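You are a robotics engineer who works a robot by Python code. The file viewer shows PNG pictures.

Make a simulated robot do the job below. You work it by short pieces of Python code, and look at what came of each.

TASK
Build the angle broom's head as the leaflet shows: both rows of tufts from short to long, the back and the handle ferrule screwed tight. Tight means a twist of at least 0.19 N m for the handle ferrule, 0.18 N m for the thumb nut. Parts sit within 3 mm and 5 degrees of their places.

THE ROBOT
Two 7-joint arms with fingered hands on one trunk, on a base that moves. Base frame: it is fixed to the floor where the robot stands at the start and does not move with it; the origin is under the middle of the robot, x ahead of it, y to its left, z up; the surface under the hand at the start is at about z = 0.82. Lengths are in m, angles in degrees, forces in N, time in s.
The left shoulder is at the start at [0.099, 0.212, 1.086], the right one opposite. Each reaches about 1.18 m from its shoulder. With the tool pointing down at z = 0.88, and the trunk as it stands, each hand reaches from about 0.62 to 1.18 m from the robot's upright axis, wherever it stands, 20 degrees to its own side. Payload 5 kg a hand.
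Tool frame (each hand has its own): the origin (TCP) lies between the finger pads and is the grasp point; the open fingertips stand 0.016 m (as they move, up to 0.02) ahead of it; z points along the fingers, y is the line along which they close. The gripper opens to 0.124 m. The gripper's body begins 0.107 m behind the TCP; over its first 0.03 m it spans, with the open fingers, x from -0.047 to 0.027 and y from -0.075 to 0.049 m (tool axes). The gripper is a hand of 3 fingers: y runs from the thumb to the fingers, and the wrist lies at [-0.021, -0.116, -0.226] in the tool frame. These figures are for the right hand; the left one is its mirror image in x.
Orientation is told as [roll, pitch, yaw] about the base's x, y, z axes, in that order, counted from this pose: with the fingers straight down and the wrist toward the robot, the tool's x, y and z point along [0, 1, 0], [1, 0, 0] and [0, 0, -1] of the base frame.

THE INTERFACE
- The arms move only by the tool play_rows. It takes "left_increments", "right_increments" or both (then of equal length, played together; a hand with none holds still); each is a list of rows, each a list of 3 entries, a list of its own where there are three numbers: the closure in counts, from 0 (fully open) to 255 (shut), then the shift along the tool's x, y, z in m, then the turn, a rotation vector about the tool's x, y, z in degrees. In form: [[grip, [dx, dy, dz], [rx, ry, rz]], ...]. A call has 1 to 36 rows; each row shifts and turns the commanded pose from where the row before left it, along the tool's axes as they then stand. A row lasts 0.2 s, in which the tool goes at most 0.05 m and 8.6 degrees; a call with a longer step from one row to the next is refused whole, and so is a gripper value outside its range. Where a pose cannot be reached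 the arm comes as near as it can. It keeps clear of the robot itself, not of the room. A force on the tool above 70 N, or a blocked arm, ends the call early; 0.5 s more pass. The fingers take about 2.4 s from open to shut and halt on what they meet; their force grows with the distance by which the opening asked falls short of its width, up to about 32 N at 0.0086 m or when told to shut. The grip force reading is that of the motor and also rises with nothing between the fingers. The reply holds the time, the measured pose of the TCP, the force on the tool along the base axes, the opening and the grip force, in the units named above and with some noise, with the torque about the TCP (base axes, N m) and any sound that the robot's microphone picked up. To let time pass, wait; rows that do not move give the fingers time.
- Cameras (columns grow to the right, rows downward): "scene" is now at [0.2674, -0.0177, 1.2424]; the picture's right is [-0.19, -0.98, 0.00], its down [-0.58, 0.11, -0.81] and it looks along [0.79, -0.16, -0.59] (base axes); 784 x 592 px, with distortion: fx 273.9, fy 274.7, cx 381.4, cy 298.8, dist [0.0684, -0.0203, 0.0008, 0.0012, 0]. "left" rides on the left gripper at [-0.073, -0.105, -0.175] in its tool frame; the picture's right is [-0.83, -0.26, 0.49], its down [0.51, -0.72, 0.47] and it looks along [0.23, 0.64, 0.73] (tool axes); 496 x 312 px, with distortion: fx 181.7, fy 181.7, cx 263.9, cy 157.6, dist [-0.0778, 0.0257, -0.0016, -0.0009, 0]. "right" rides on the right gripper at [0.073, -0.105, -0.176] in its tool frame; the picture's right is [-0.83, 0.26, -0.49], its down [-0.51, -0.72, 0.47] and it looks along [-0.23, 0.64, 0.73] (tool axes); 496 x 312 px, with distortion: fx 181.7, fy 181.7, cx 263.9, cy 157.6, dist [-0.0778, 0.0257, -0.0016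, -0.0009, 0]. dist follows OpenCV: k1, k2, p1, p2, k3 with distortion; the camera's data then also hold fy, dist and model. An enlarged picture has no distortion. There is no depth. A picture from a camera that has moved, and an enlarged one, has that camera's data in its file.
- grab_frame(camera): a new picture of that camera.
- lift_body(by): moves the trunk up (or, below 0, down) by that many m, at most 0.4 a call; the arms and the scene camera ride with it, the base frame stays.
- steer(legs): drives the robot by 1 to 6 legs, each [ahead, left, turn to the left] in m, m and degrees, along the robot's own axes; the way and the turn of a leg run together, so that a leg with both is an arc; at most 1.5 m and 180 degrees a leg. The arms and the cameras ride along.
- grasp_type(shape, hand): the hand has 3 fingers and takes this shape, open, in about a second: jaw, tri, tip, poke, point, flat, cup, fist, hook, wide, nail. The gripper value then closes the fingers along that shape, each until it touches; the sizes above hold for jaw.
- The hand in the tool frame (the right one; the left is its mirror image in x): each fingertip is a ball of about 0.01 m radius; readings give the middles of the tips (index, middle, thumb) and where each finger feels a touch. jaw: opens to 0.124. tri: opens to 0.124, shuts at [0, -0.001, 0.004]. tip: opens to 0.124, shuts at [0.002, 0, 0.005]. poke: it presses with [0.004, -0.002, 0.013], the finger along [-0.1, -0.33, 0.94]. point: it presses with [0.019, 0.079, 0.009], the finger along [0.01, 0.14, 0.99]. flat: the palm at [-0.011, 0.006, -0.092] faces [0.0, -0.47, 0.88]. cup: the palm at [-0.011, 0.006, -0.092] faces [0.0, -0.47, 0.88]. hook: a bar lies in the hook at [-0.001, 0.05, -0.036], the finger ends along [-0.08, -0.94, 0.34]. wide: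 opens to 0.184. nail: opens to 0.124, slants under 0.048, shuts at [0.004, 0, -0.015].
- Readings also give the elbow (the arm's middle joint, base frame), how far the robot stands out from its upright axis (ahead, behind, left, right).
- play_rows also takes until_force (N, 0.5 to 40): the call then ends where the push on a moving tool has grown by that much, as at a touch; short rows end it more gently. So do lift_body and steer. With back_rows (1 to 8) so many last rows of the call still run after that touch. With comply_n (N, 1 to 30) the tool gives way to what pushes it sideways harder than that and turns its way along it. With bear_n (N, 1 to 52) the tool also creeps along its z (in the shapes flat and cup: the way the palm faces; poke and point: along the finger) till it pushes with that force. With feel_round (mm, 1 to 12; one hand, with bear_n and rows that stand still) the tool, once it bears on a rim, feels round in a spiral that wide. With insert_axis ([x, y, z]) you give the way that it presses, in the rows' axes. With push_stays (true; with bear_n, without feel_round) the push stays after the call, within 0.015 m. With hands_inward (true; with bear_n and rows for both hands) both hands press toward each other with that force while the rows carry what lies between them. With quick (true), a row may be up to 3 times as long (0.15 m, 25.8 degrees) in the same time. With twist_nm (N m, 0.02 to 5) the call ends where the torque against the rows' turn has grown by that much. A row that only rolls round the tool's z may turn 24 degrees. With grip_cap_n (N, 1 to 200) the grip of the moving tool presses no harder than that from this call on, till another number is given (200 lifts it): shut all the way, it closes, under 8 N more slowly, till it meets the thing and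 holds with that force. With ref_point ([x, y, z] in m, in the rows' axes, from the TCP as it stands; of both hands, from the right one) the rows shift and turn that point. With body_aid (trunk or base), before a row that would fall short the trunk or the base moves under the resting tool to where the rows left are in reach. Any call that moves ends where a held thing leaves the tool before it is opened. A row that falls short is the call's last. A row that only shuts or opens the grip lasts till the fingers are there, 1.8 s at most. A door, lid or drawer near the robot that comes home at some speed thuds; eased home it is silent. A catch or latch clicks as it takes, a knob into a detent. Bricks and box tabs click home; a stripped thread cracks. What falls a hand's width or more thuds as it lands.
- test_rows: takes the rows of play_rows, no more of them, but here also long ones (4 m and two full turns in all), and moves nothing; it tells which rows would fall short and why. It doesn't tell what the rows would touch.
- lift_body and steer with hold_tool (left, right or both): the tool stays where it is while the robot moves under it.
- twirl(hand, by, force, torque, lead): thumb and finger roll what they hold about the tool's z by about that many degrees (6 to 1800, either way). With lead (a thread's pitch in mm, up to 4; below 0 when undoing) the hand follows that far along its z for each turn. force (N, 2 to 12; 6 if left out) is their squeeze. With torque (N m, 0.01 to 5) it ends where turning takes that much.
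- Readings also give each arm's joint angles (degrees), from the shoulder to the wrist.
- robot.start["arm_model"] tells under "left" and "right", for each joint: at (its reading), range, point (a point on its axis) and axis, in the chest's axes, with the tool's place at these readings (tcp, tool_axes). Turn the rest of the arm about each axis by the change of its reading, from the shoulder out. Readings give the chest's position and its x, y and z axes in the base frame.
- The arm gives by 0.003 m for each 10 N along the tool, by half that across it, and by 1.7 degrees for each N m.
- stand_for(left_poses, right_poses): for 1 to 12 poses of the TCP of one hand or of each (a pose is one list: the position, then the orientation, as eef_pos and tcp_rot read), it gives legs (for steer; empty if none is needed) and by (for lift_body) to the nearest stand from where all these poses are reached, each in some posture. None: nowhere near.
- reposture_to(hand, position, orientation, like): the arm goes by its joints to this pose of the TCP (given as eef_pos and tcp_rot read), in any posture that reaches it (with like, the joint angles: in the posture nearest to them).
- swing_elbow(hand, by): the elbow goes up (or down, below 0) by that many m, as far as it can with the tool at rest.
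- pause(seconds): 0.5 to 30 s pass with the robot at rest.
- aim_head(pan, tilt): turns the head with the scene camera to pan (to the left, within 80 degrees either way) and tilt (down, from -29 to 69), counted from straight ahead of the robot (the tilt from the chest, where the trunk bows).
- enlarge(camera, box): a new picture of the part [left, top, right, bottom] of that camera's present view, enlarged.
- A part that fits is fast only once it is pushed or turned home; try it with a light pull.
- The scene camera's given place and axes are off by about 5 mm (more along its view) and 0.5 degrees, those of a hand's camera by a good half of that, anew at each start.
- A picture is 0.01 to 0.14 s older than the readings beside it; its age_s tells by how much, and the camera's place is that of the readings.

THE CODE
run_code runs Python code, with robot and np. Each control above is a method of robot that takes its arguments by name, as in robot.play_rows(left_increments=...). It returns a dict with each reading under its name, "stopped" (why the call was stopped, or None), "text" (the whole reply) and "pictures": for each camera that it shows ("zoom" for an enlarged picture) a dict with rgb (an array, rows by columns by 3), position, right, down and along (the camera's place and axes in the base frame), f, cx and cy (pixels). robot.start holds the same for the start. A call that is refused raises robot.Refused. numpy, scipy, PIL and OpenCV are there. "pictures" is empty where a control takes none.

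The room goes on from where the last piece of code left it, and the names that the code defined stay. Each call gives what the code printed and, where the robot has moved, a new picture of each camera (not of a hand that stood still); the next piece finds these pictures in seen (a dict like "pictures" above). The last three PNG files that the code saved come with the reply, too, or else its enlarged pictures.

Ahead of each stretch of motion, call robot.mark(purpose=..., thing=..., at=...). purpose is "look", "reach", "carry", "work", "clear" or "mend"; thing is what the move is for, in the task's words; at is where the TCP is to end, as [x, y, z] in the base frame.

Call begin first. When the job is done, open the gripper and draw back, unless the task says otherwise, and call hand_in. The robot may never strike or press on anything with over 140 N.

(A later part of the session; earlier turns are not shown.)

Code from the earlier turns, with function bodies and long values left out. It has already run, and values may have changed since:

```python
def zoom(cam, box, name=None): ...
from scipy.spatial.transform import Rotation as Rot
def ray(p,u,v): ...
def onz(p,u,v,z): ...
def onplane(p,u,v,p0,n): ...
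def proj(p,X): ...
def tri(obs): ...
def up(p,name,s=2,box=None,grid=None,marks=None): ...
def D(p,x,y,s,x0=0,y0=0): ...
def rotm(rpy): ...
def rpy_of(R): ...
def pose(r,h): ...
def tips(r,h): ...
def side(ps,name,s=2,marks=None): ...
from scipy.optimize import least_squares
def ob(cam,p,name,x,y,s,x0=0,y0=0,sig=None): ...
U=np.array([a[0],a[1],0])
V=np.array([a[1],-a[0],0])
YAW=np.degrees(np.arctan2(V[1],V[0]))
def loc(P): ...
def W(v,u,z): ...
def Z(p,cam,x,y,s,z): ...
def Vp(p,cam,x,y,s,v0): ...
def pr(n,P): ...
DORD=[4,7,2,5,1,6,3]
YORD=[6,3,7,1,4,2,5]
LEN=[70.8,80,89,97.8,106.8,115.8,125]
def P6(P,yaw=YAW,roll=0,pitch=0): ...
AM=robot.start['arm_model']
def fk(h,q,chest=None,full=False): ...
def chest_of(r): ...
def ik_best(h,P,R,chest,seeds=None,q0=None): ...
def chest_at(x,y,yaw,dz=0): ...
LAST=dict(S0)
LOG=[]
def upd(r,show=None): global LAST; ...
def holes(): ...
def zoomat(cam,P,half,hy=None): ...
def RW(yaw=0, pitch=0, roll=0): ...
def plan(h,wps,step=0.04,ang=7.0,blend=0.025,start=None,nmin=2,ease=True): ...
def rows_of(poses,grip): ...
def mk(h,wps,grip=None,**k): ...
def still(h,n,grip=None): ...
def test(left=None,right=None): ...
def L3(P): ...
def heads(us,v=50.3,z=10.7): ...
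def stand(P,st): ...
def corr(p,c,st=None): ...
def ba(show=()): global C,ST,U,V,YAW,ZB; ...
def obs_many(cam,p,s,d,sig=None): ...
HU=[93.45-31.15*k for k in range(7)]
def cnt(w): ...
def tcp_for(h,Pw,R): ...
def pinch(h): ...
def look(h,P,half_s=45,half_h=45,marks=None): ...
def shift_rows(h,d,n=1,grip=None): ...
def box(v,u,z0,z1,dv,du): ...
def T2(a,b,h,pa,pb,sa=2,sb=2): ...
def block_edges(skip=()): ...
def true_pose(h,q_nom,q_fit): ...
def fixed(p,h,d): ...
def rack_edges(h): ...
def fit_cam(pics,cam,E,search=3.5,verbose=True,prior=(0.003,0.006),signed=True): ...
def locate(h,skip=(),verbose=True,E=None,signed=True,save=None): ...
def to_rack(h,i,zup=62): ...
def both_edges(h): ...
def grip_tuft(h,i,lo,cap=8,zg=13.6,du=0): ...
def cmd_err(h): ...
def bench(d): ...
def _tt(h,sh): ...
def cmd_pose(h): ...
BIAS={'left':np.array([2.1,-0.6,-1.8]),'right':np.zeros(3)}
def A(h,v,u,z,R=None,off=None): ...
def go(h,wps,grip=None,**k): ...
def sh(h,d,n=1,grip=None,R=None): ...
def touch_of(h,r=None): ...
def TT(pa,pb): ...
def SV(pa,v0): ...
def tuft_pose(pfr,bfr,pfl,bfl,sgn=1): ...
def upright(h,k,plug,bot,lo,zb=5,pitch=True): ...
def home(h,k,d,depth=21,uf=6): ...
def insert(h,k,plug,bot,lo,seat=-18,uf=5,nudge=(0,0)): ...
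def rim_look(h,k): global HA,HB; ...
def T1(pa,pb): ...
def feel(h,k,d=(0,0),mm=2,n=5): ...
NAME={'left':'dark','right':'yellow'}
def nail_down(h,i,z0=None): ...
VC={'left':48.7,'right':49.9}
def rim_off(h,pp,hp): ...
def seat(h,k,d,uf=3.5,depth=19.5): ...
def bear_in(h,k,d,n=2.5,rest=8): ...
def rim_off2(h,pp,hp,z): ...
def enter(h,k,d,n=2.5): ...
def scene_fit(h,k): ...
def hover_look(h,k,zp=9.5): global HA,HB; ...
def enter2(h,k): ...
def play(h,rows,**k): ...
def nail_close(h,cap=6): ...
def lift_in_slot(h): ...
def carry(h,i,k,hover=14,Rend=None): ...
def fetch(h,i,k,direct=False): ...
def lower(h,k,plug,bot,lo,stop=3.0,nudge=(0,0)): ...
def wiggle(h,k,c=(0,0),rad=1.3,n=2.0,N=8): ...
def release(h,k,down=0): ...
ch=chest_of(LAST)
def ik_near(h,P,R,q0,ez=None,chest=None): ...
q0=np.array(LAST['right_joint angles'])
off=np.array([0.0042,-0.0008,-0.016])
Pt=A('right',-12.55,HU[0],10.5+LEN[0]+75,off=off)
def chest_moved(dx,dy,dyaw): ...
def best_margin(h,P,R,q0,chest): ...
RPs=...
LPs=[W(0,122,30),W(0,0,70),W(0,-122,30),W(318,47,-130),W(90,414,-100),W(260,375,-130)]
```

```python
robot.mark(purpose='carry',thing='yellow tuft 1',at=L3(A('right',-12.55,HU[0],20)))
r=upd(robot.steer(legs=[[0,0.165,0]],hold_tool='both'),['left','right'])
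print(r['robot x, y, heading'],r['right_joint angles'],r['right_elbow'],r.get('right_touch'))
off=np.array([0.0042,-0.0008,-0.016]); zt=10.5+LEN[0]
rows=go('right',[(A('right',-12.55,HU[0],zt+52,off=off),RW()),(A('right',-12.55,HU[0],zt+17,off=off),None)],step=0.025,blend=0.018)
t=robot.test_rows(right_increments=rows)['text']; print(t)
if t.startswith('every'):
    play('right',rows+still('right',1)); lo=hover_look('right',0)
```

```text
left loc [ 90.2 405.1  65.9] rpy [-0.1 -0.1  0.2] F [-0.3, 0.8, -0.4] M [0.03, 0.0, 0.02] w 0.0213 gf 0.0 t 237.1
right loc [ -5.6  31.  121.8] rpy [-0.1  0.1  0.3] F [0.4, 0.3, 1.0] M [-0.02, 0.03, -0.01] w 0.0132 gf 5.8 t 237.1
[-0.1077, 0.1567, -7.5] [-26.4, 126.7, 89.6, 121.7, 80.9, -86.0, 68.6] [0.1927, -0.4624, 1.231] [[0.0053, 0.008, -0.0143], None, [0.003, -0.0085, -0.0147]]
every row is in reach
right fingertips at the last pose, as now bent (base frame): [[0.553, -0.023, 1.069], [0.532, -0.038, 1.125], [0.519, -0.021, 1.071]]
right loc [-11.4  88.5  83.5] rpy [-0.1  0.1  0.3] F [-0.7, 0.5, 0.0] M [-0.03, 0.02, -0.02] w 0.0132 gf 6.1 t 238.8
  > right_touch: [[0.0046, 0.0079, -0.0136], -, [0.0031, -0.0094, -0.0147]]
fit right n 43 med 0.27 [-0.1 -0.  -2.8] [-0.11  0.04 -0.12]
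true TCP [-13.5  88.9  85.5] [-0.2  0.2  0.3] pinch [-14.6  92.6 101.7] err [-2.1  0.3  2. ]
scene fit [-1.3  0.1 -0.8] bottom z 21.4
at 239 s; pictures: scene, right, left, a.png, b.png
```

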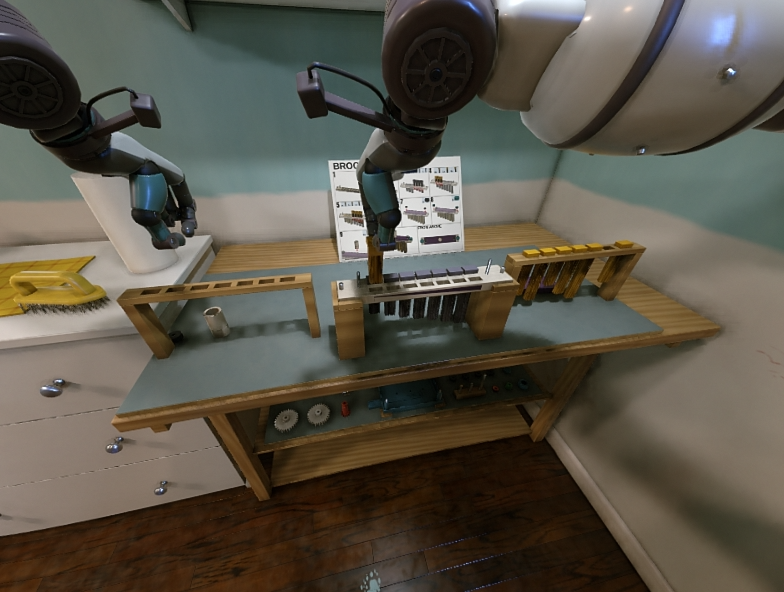

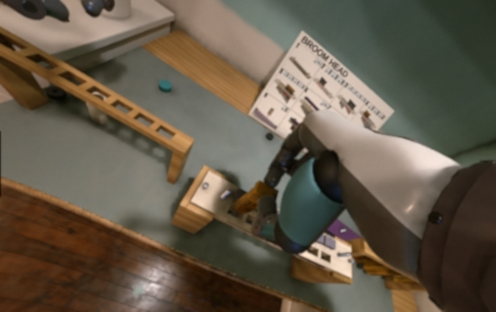

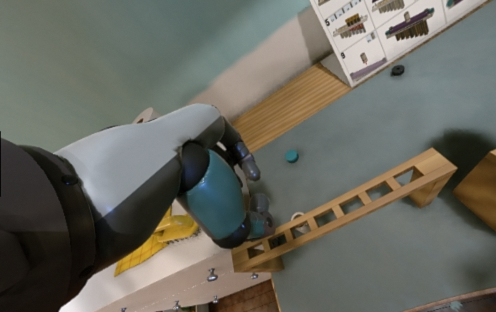

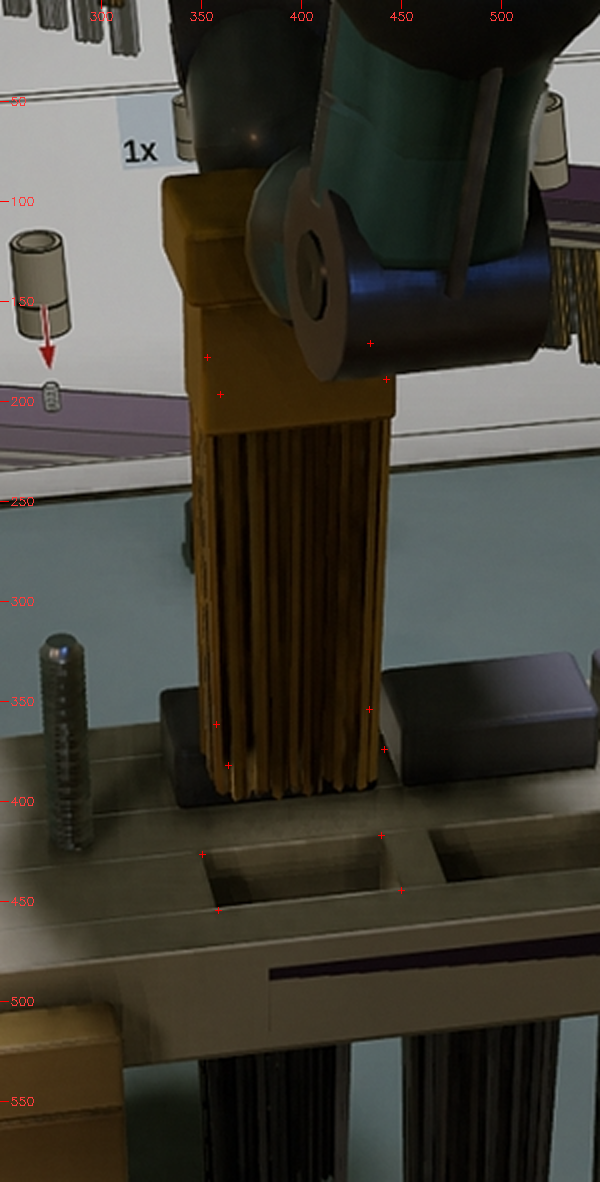

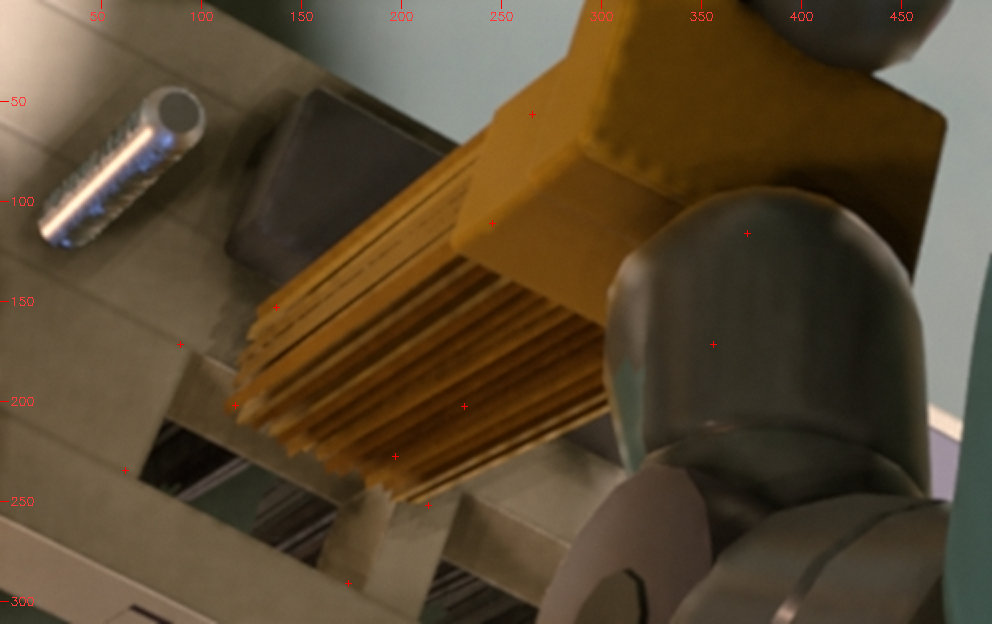

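```python
def tuft_pose2(h,k,pfr,bfr,pfl,bfl,hole):
    s=1 if h=='left' else -1
    hc,e=TT(*hole); dh=hc-np.array([12.55*s-6.7,HU[k]-s*12.35,0]); print('hole corner off',np.round(dh,1),e)
    plug,bot=tuft_pose(pfr,bfr,pfl,bfl); return plug-dh,bot-dh
plug,bot=tuft_pose2('right',0,((203,435),(451,245)),((222,798),(226,409)),(395,416),(377,785),((218,910),(140,478)))
print(plug,bot)
if lower('right',0,plug,bot,lo,stop=3): lo=rim_look('right',0)
```

```text
hole corner off [-0.2 -0.8  0.4] 1.6
plug [-12.4   93.8   69.55] bot [-11.2  93.7  15.2] err 1.4 1.6 roll -0.1 pitch 1.3 w 23.0 19.8
[-12.15  94.6   69.15] [-10.95  94.5   14.8 ]
  > right_touch: [[0.0045, 0.0083, -0.0138], -, [0.0022, -0.0094, -0.0151]]
right loc [-10.8  85.6  16. ] rpy [0.3 1.3 0.3] F [0.0, -0.2, 0.5] M [0.01, 0.0, 0.0] w 0.0132 gf 5.9 t 241.6
  > right_touch: [[0.0051, 0.0081, -0.0155], -, [0.0026, -0.0094, -0.0152]]
at 242 s; pictures: scene, right, a.png, b.png
```

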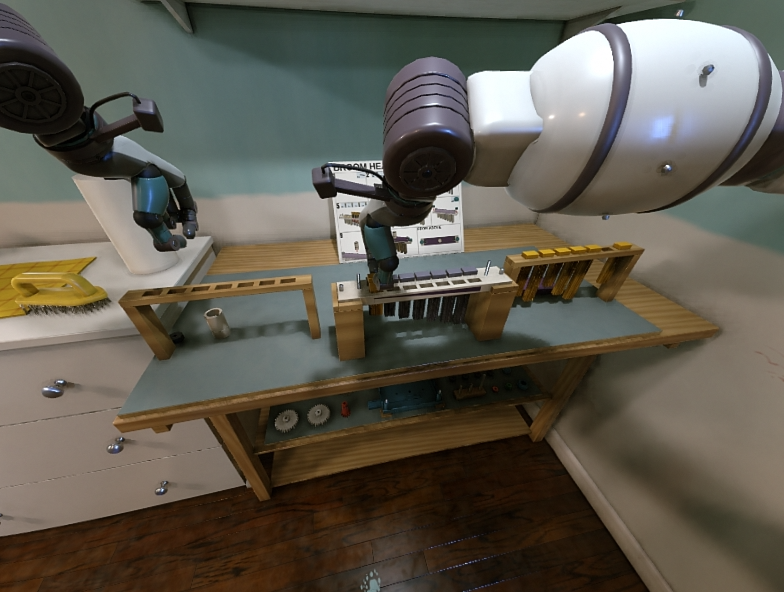

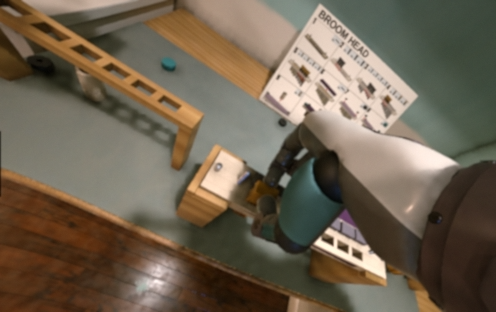

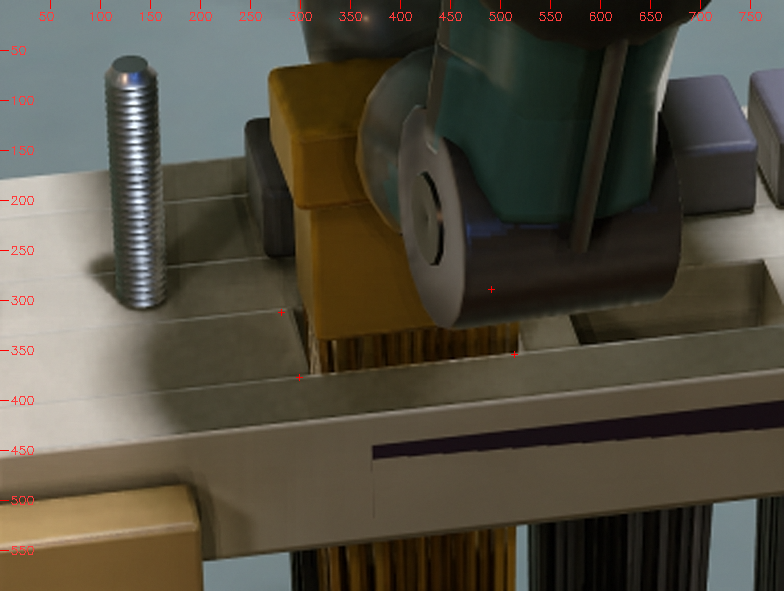

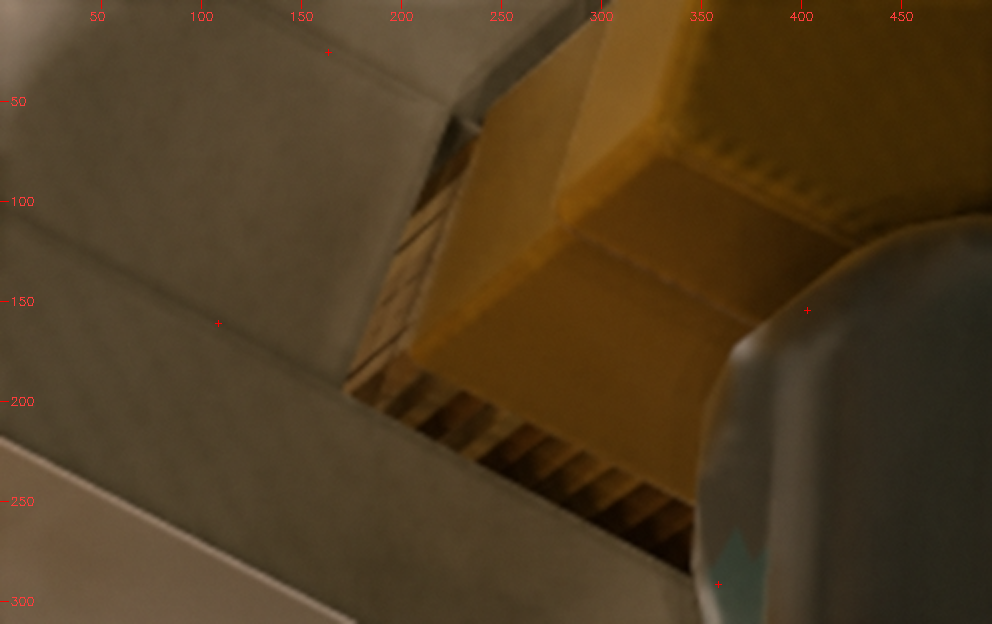

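```python
def rim_look(h,k):
    global HA,HB
    vh=12.55 if h=='left' else -12.55; s=1 if h=='left' else -1
    a=zoomat('scene',W(vh,HU[k],4),16); b=zoomat(h,W(vh,HU[k]-s*6,2),14)
    HA=corr(a,'scene'); HB=corr(b,h); HA['x0']=0; M=box(vh,HU[k],0,0,6.7,12.35)
    up(HA,'a.png',1,grid=50,marks=proj(HA,M)); up(HB,'b.png',2,grid=50,marks=proj(HB,M))
def enter(h,k,d):
    Pc,Rc=cmd_pose(h); z0=loc(pose(LAST,h)[0])[2]; ce=bench(cmd_err(h)); c=-d[:2]; print('cmd-meas',np.round(ce,1))
    robot.mark(purpose='work',thing=NAME[h]+' tuft %d'%(k+1),at=L3(Pc-[0,0,.010]))
    play(h,sh(h,(c[0],c[1],0),2,R=Rc)+still(h,4+int(d[2])),bear_n=2.5)
    s=z0-loc(pose(LAST,h)[0])[2]-d[2]; F=np.array(LOG[-1].get(h+'_mean force',[0,0,0])); print('plug in by',round(s,1))
    for it in range(2):
        if s>2.5: break
        c=np.clip(np.array([F@V,F@U])*0.6,-1,1)
        s+=wiggle(h,k,c,rad=1.4+0.5*it); F=np.array(LOG[-1].get(h+'_mean force',[0,0,0]))
    return s
HB=corr({k:v for k,v in seen['right'].items()},'right') if False else HB
d=rim_off('right',((316,339),(406,356)),((309,376),(344,390)))
s=enter('right',0,d)
rim_look('right',0)
```

```text
plug offset [-0.1 -0.3  4.6] 4.4 4.8
cmd-meas [-0.8  2.   1.2]
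right loc [-11.9  86.8  15.1] rpy [0.3 1.3 0.3] F [-1.2, 1.4, 3.1] M [-0.02, 0.02, -0.02] w 0.0129 gf 6.2 t 243.8
  > right_mean force: [-0.75, 0.09, 2.04]
  > right_touch: [[0.0061, 0.008, -0.0151], -, [0.0031, -0.0089, -0.016]]
plug in by -3.7
right loc [-11.9  88.3  14.4] rpy [0.3 1.3 0.3] F [-0.6, 0.2, 2.1] M [0.02, -0.01, 0.0] w 0.0123 gf 6.5 t 246.2
  > right_mean force: [-0.17, -0.22, 1.75]
  > right_touch: [[0.0053, 0.0082, -0.0138], -, [0.0032, -0.0096, -0.0159]]
sank 0.7
right loc [-12.1  87.8  11.6] rpy [0.2 1.3 0.3] F [-0.6, 1.0, 0.1] M [0.04, 0.02, -0.01] w 0.0118 gf 6.3 t 248.7
  > right_mean force: [-0.31, 0.09, 0.34]
  > right_touch: [[0.0055, 0.0083, -0.0135], -, [0.0028, -0.0086, -0.0145]]
sank 2.8
at 249 s; pictures: scene, right, a.png, b.png
```

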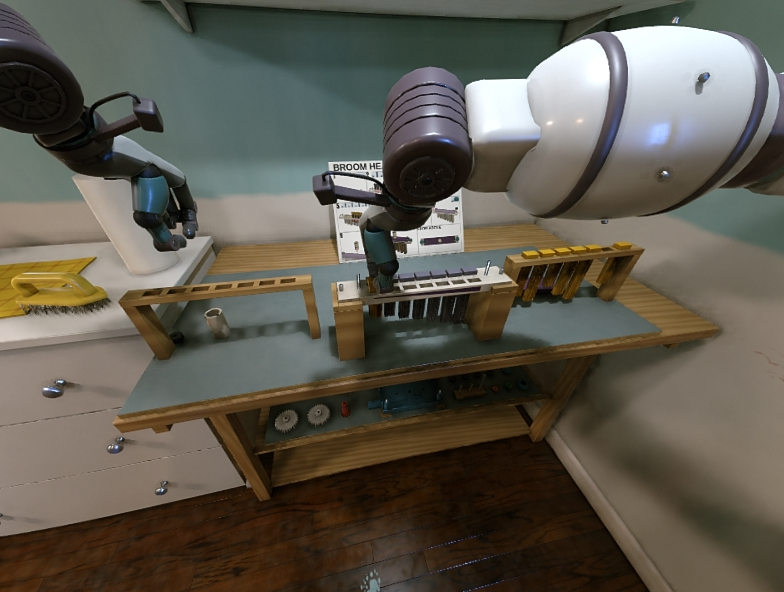

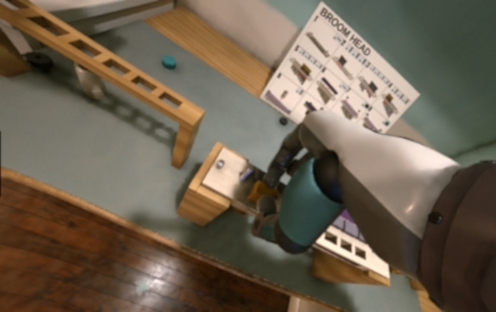

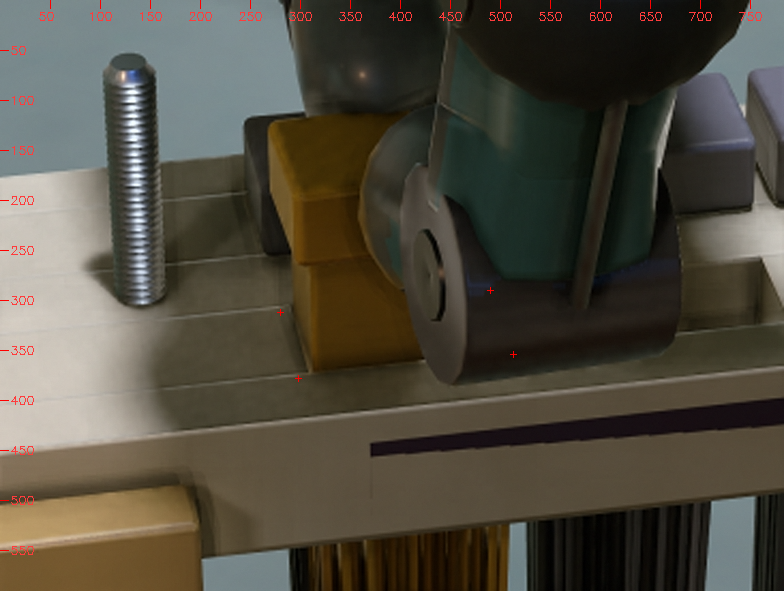

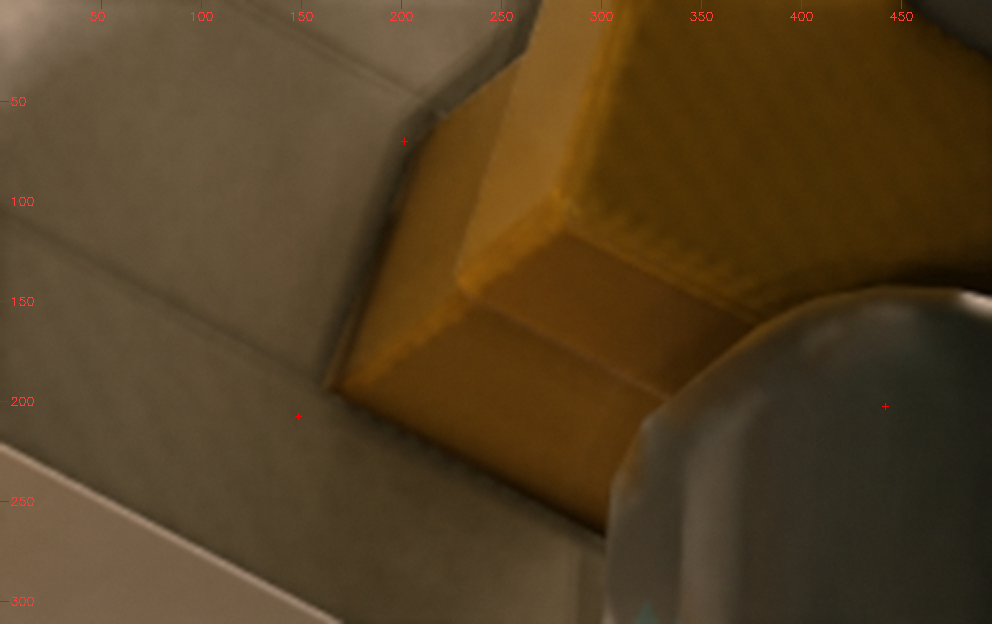

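```python
def hover_look(h,k):
    global HA,HB
    vh=12.55 if h=='left' else -12.55
    zb=pinch(h)[2]-11-LEN[k]
    ds=scene_fit(h,k)
    M=np.vstack([box(vh,HU[k],zb,zb+LEN[k]-18,5.0,10.2),box(vh,HU[k],0,0,6.7,12.35)])
    a=zoomat('scene',W(vh,HU[k],(zb+LEN[k])*.45),36,45); b=zoomat(h,W(vh,HU[k],zb+LEN[k]*0.42-3),32)
    HA=fixed(a,'scene',ds); HB=corr(b,h)
    u,v=proj(HA,W(vh,HU[k],LEN[k]*0.5))[0]; x0=int(np.clip(u-130,0,784-260))
    up(HA,'a.png',2,box=(x0,0,x0+260,591),grid=50,marks=proj(HA,M)); up(HB,'b.png',2,grid=50,marks=proj(HB,M)); HA['x0']=x0
    return dict(err=np.zeros(3))
BIAS['right']=np.array([-0.5,1.0,0.0]); VC['right']=50.3
release('right',0,4)
if fetch('right',3,1): lo=hover_look('right',1)
```

```text
> right_mean force: [-0.03, 0.02, 0.65]
  > right_touch: [[0.0108, 0.0155, -0.0048], -, -]
right loc [  51.1 -326.1   -3.9] rpy [-0.1  0.1  0.1] F [-0.2, 0.1, -0.2] M [0.0, 0.0, 0.03] w 0.022 gf 0.0 t 256.2
STOPPED: stopped in row 8 (right hand): the force on the tool changed by as much as was asked; the commanded pose now lies on the row's line, as far along as the tool got
right loc [  51.1 -326.    -4.1] rpy [-0.1 -0.1 -0. ] F [-1.4, 0.1, 3.9] M [0.03, -0.04, -0.03] w 0.0148 gf 6.3 t 258.9
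  > right_mean force: [-0.8, -0.25, 3.71]
  > right_touch: [[0.007, 0.0089, -0.012], -, [0.0026, -0.0092, -0.0158]]
right loc [  50.8 -327.5   26.1] rpy [-0.1  0.1 -0. ] F [0.9, -0.4, 0.1] M [0.02, -0.02, 0.03] w 0.0126 gf 6.0 t 260.3
  > right_touch: [[0.0054, 0.0085, -0.0142], -, [0.003, -0.008, -0.0147]]
[[0.0047, 0.0158, -0.0151], [-0.0141, -0.0038, -0.0708], [0.0024, -0.0167, -0.016]]
right loc [-12.2  57.5  91. ] rpy [ 0.1  0.  -0. ] F [0.7, 0.3, 0.1] M [0.0, 0.02, 0.0] w 0.0125 gf 5.7 t 265.2
  > right_touch: [[0.0047, 0.009, -0.0133], -, [0.0032, -0.0083, -0.0152]]
at 265 s; pictures: scene, right, a.png, b.png
```

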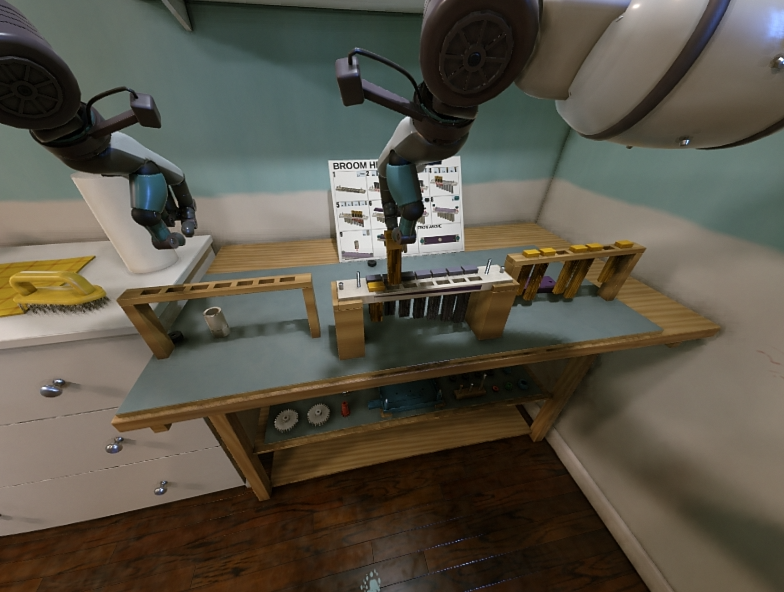

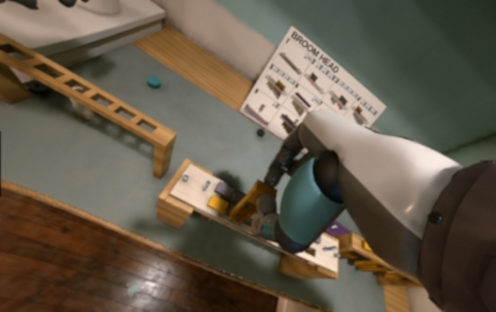

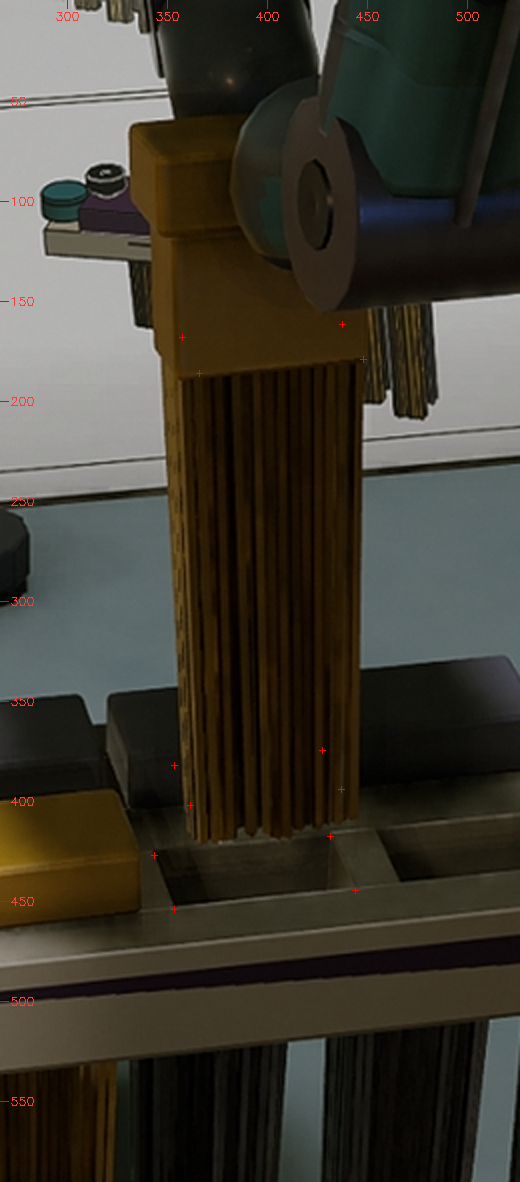

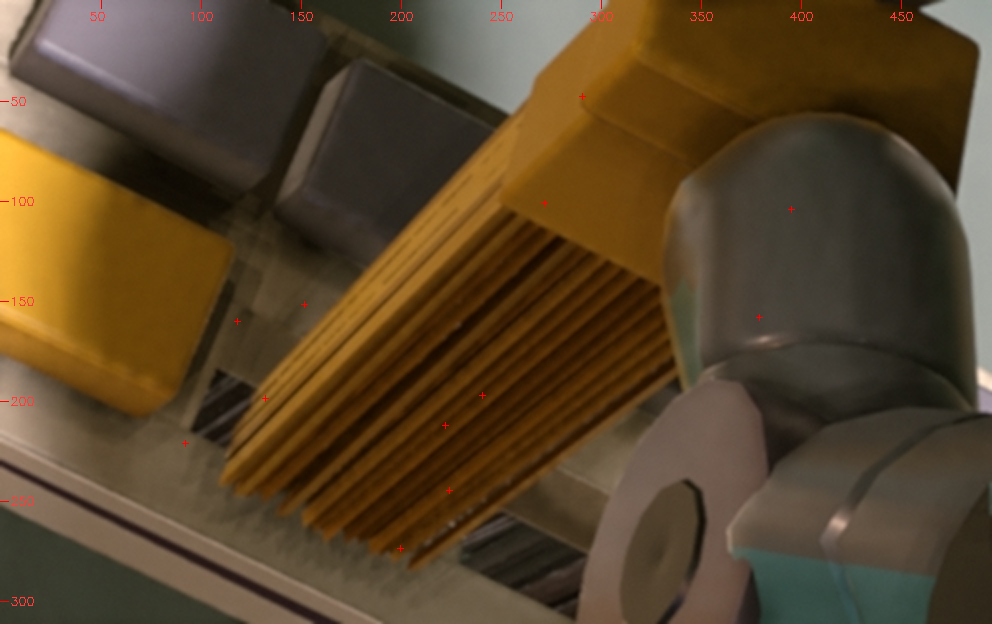

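```python
plug,bot=tuft_pose2('right',1,((176,378),(499,199)),((197,843),(220,485)),(366,359),(357,825),((173,907),(190,428)))
print(plug,bot)
if lower('right',1,plug,bot,lo,stop=2.5): rim_look('right',1)
```

```text
hole corner off [ 1.9 -0.2 -0.9] 0.2
plug [-13.   64.   77.7] bot [-22.    62.85  15.4 ] err 0.4 0.2 roll -1.1 pitch -8.2 w 23.8 21.1
[-14.85  64.15  78.6 ] [-23.85  63.    16.3 ]
  > right_touch: [[0.0051, 0.0093, -0.0139], -, [0.0028, -0.0077, -0.0164]]
right loc [-11.9  56.8  15.9] rpy [ 1.  -8.1 -0. ] F [-0.5, -1.2, 0.0] M [-0.01, -0.01, 0.01] w 0.0126 gf 5.1 t 269.0
  > right_touch: [[0.0052, 0.0091, -0.0142], -, [0.0032, -0.0081, -0.0159]]
at 269 s; pictures: scene, right, a.png, b.png
```

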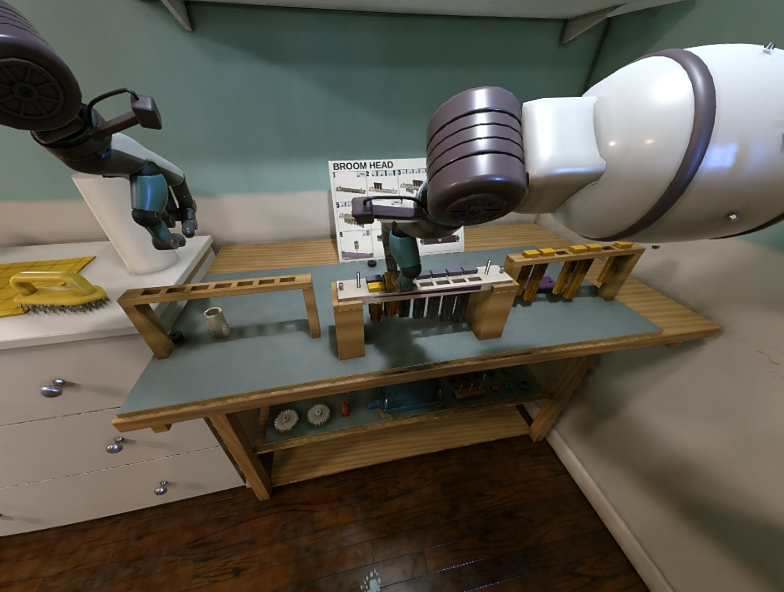

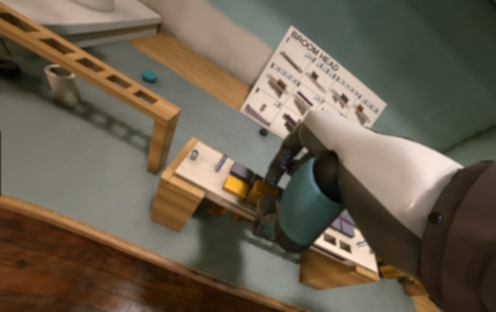

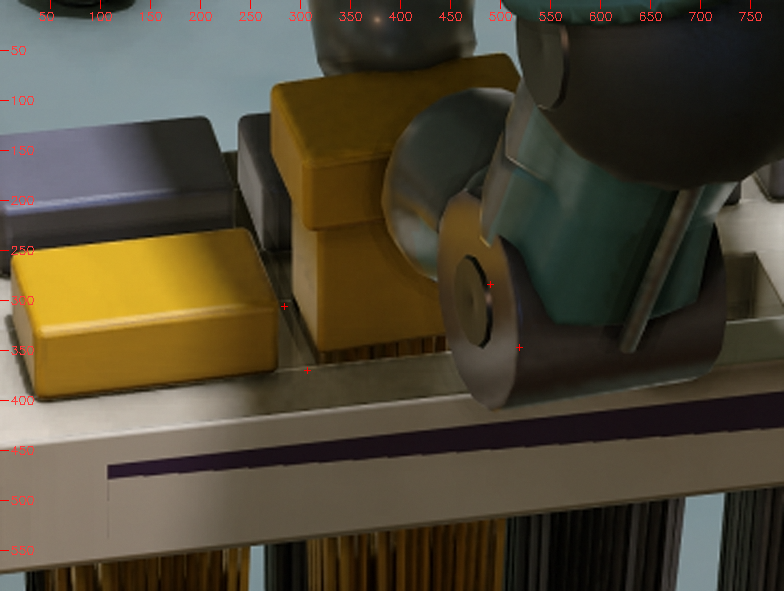

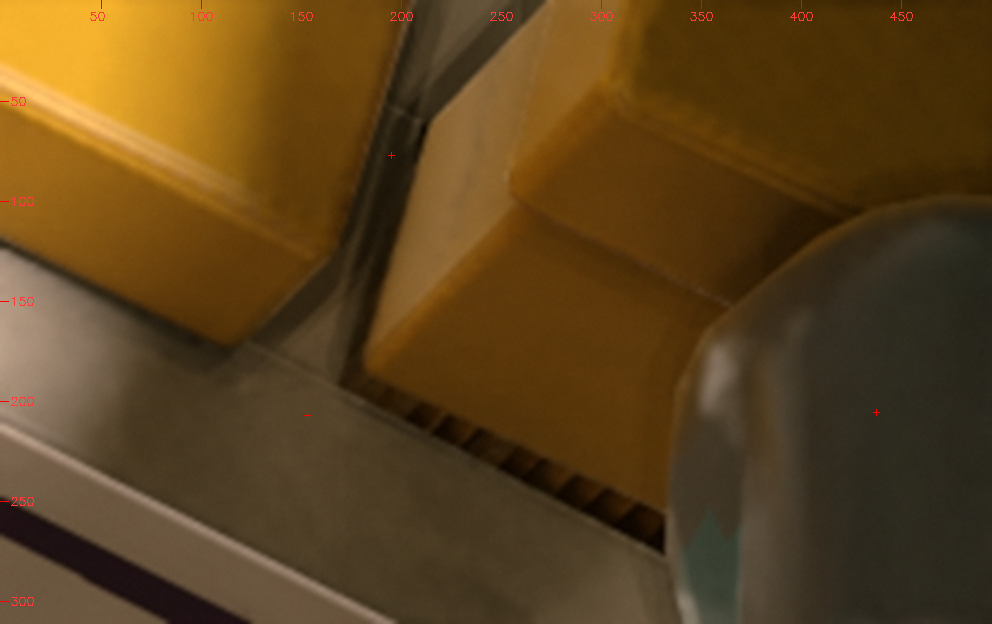

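```python
d=rim_off('right',((315,352),(362,368)),((312,366),(337,384)))
s=enter('right',1,d)
def next_tuft(h,k,s):
    order=YORD if h=='right' else DORD
    if s<=2.5: rim_look(h,k); return None
    release(h,k,max(0,6.5-s))
    if k<6 and fetch(h,order[k+1],k+1): return hover_look(h,k+1)
lo=next_tuft('right',1,s)
```

```text
plug offset [-0.4  0.2  1.9] 0.0 0.2
cmd-meas [ 0.2 -1.4 -0.4]
right loc [-10.6  55.8  13.7] rpy [ 1.  -8.1 -0. ] F [-0.4, -0.4, 2.0] M [0.03, 0.02, -0.03] w 0.0131 gf 5.9 t 270.6
  > right_mean force: [-0.74, -0.51, 1.73]
  > right_touch: [[0.0049, 0.009, -0.016], -, [0.0027, -0.0078, -0.0159]]
plug in by 0.3
right loc [-10.5  56.1   9.9] rpy [ 1.  -8.1 -0. ] F [-0.8, 0.1, 0.1] M [-0.01, -0.02, 0.04] w 0.0126 gf 5.5 t 273.1
  > right_mean force: [-0.26, 0.47, 0.06]
  > right_touch: [[0.0053, 0.0084, -0.0135], -, [0.0033, -0.0078, -0.0156]]
sank 3.8
  > right_mean force: [-0.02, 0.07, 0.24]
right loc [  50.2 -470.3   -4.7] rpy [-0.1  0.2  0.3] F [-1.2, 0.0, 0.0] M [0.01, -0.01, -0.02] w 0.0217 gf 0.1 t 281.3
STOPPED: stopped in row 8 (right hand): the force on the tool changed by as much as was asked; the commanded pose now lies on the row's line, as far along as the tool got
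  > right_touch: [-, -, [-0.0012, -0.0141, -0.006]]
right loc [  51.9 -469.5   -4.4] rpy [0.  0.2 0.2] F [1.7, -2.1, 1.2] M [0.03, 0.01, -0.02] w 0.0183 gf 6.0 t 286.9
  > right_mean force: [2.28, -1.45, 1.13]
  > right_touch: [[-0.0012, 0.0129, -0.0061], -, [0.0022, -0.0088, -0.0162]]
grip?
at 287 s; pictures: scene, right
```

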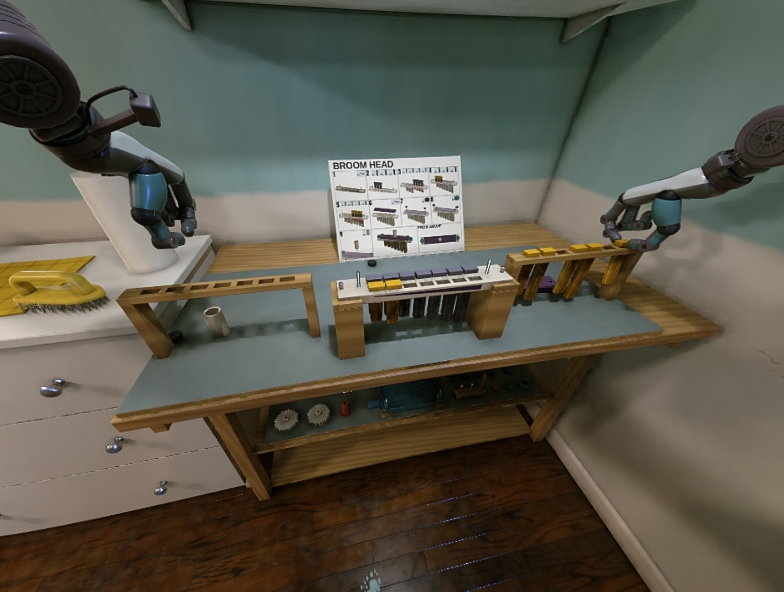

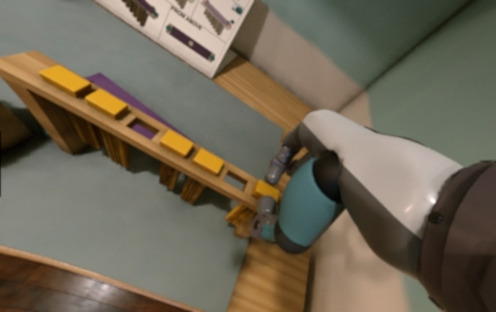

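```python
h='right'; ce=bench(cmd_err(h)); print(ce)
robot.mark(purpose='mend',thing='yellow tuft 3',at=L3(pose(LAST,h)[0]-V*0.002))
VC['right']=49.3
Pc,Rc=cmd_pose(h); lc=loc(Pc); print(lc)
play(h,sh(h,(0,0,-2.0-lc[2]),1,grip=cnt(19.5))+sh(h,(48.8-lc[0],0,0),2,grip=cnt(19.5))+still(h,1,cnt(19.5)))
play(h,sh(h,(0,0,-5),3),until_force=2.0)
nail_close(h)
def finish_fetch(h,i,k):
    t=LOG[-1].get(h+'_touch')
    if not(t and t[0] and t[2] and 0.0105<LAST[h+'_grip_width']<0.016): print('grip?'); return False
    robot.mark(purpose='carry',thing=NAME[h]+' tuft %d'%(k+1),at=L3(A(h,-12.55,HU[k],20)))
    lift_in_slot(h)
    t=LOG[-1].get(h+'_touch')
    if not(t and t[0] and t[2] and 0.0100<LAST[h+'_grip_width']<0.016): print('grip??'); return False
    carry(h,i,k,hover=16); return True
if finish_fetch(h,7,2): lo=hover_look(h,2)
```

```text
[-1.404   1.5688 -1.4357]
[  50.3481 -468.1588   -5.8757]
right loc [  49.3 -468.3    0.2] rpy [-0.1  0.2  0.3] F [0.5, -1.3, -0.2] M [0.02, 0.04, -0.01] w 0.0187 gf 0.0 t 288.9
right loc [  50.7 -468.9   -2.8] rpy [-0.1  0.1  0.3] F [0.3, -0.7, 0.7] M [-0.01, 0.0, 0.01] w 0.0201 gf 0.0 t 290.1
STOPPED: stopped in row 3 (right hand): the force on the tool changed by as much as was asked; the commanded pose now lies on the row's line, as far along as the tool got
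right loc [  48.7 -468.4   -4.5] rpy [0.  0.  0.2] F [-1.0, -0.8, 4.0] M [0.02, -0.02, -0.04] w 0.0135 gf 6.1 t 291.8
  > right_mean force: [-0.59, -0.55, 3.66]
  > right_touch: [[0.0079, 0.0088, -0.0128], -, [0.0031, -0.0081, -0.0152]]
right loc [  48.4 -468.    26.3] rpy [-0.1  0.3  0.3] F [-0.1, 0.3, -0.5] M [0.0, 0.01, 0.0] w 0.0127 gf 5.9 t 293.2
  > right_touch: [[0.0049, 0.0093, -0.0138], -, [0.0029, -0.0079, -0.0143]]
[[0.006, 0.016, -0.0143], [-0.0129, -0.0032, -0.0703], [0.0027, -0.0171, -0.0167]]
right loc [-12.5  27.9 101.8] rpy [0.2 0.1 0.2] F [0.8, 0.0, -1.0] M [-0.01, -0.01, 0.02] w 0.0114 gf 5.8 t 299.0
  > right_touch: [[0.0054, 0.0093, -0.013], -, [0.0037, -0.0078, -0.0141]]
at 299 s; pictures: scene, right, a.png, b.png
```

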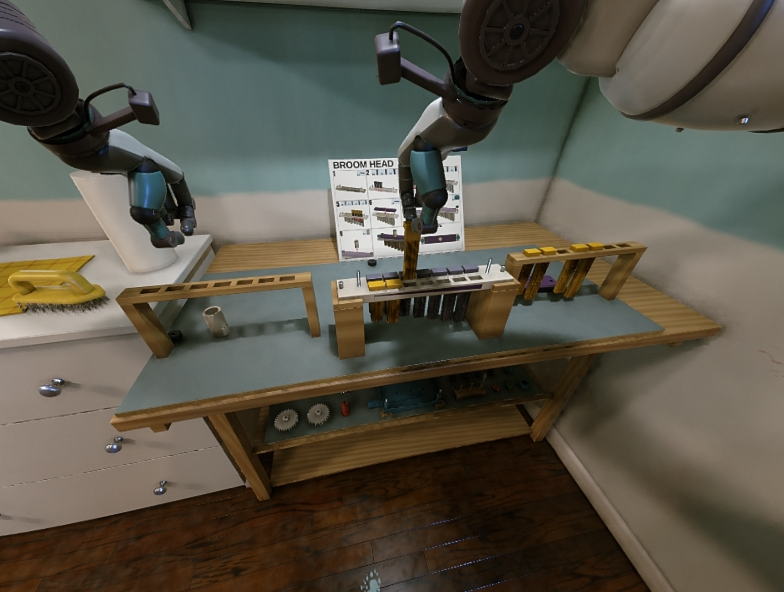

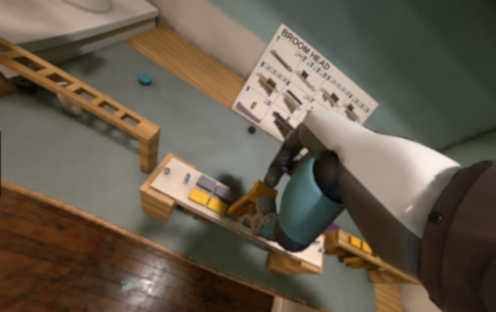

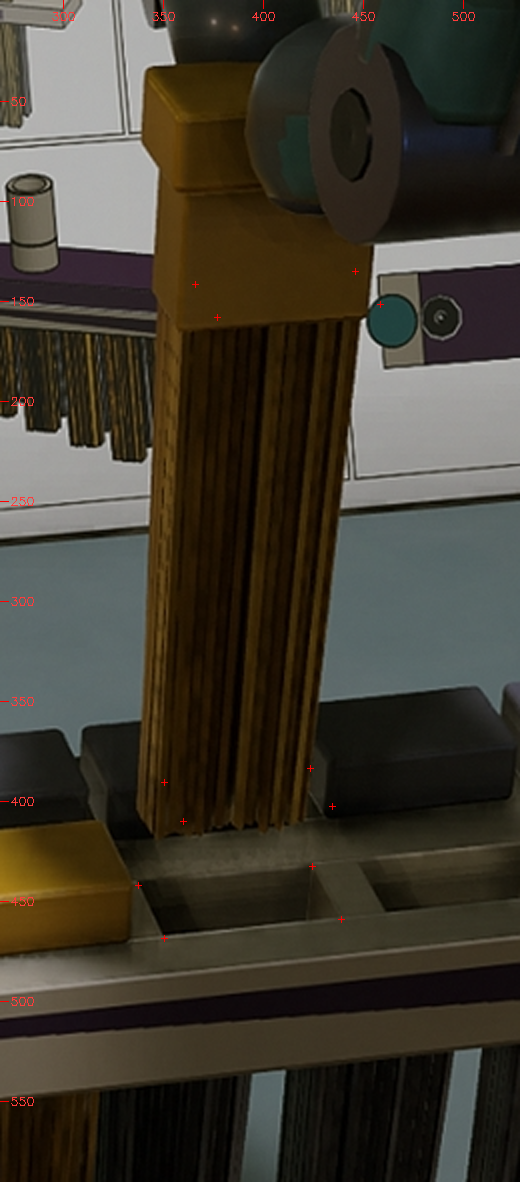

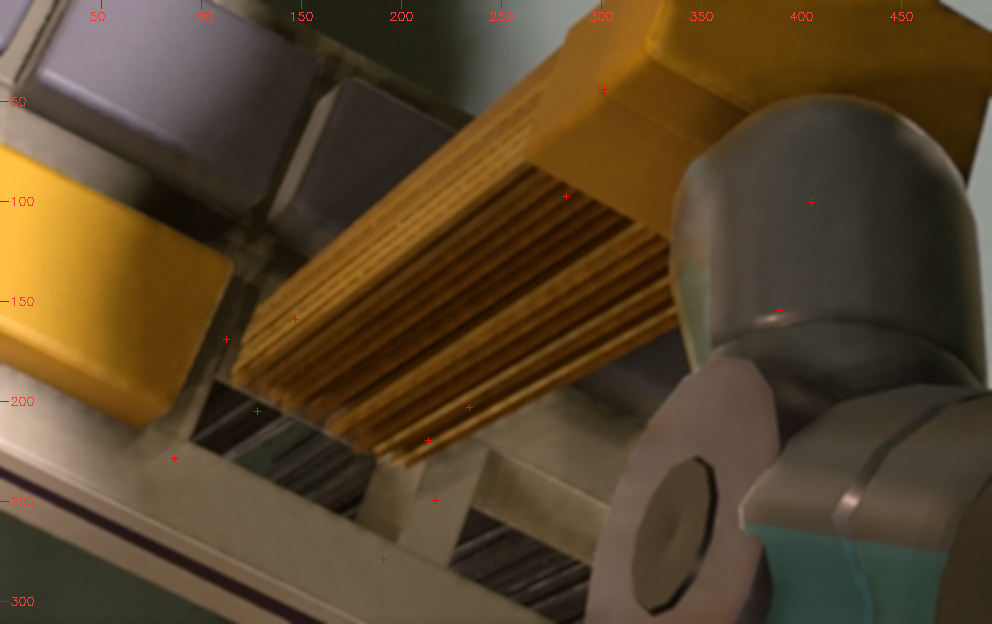

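```python
plug,bot=tuft_pose2('right',2,((177,331),(524,160)),((157,836),(231,378)),(367,315),(305,820),((164,935),(190,441)))
print(plug,bot)
import inspect
```

```text
hole corner off [ 2.6 -1.  -1.4] 0.2
plug [-9.1  33.45 85.7 ] bot [-9.5  33.7  13.15] err 0.6 0.4 roll 0.2 pitch -0.3 w 23.5 20.6
[-11.75  34.45  87.1 ] [-12.15  34.7   14.55]
at 299 s; pictures: none, as the robot has not moved
```

```python
lower('right',2,plug,bot,lo,stop=2.5)
rim_look('right',2)
```

```text
> right_touch: [[0.0049, 0.009, -0.0141], -, [0.0026, -0.0081, -0.014]]
right loc [-12.5  24.9  15.9] rpy [ 0.1 -0.3  0.2] F [-1.0, 0.3, -0.5] M [-0.04, 0.04, 0.0] w 0.0113 gf 6.0 t 302.3
  > right_touch: [[0.0051, 0.0083, -0.0139], -, [0.0027, -0.0079, -0.0135]]
at 302 s; pictures: scene, right, a.png, b.png
```

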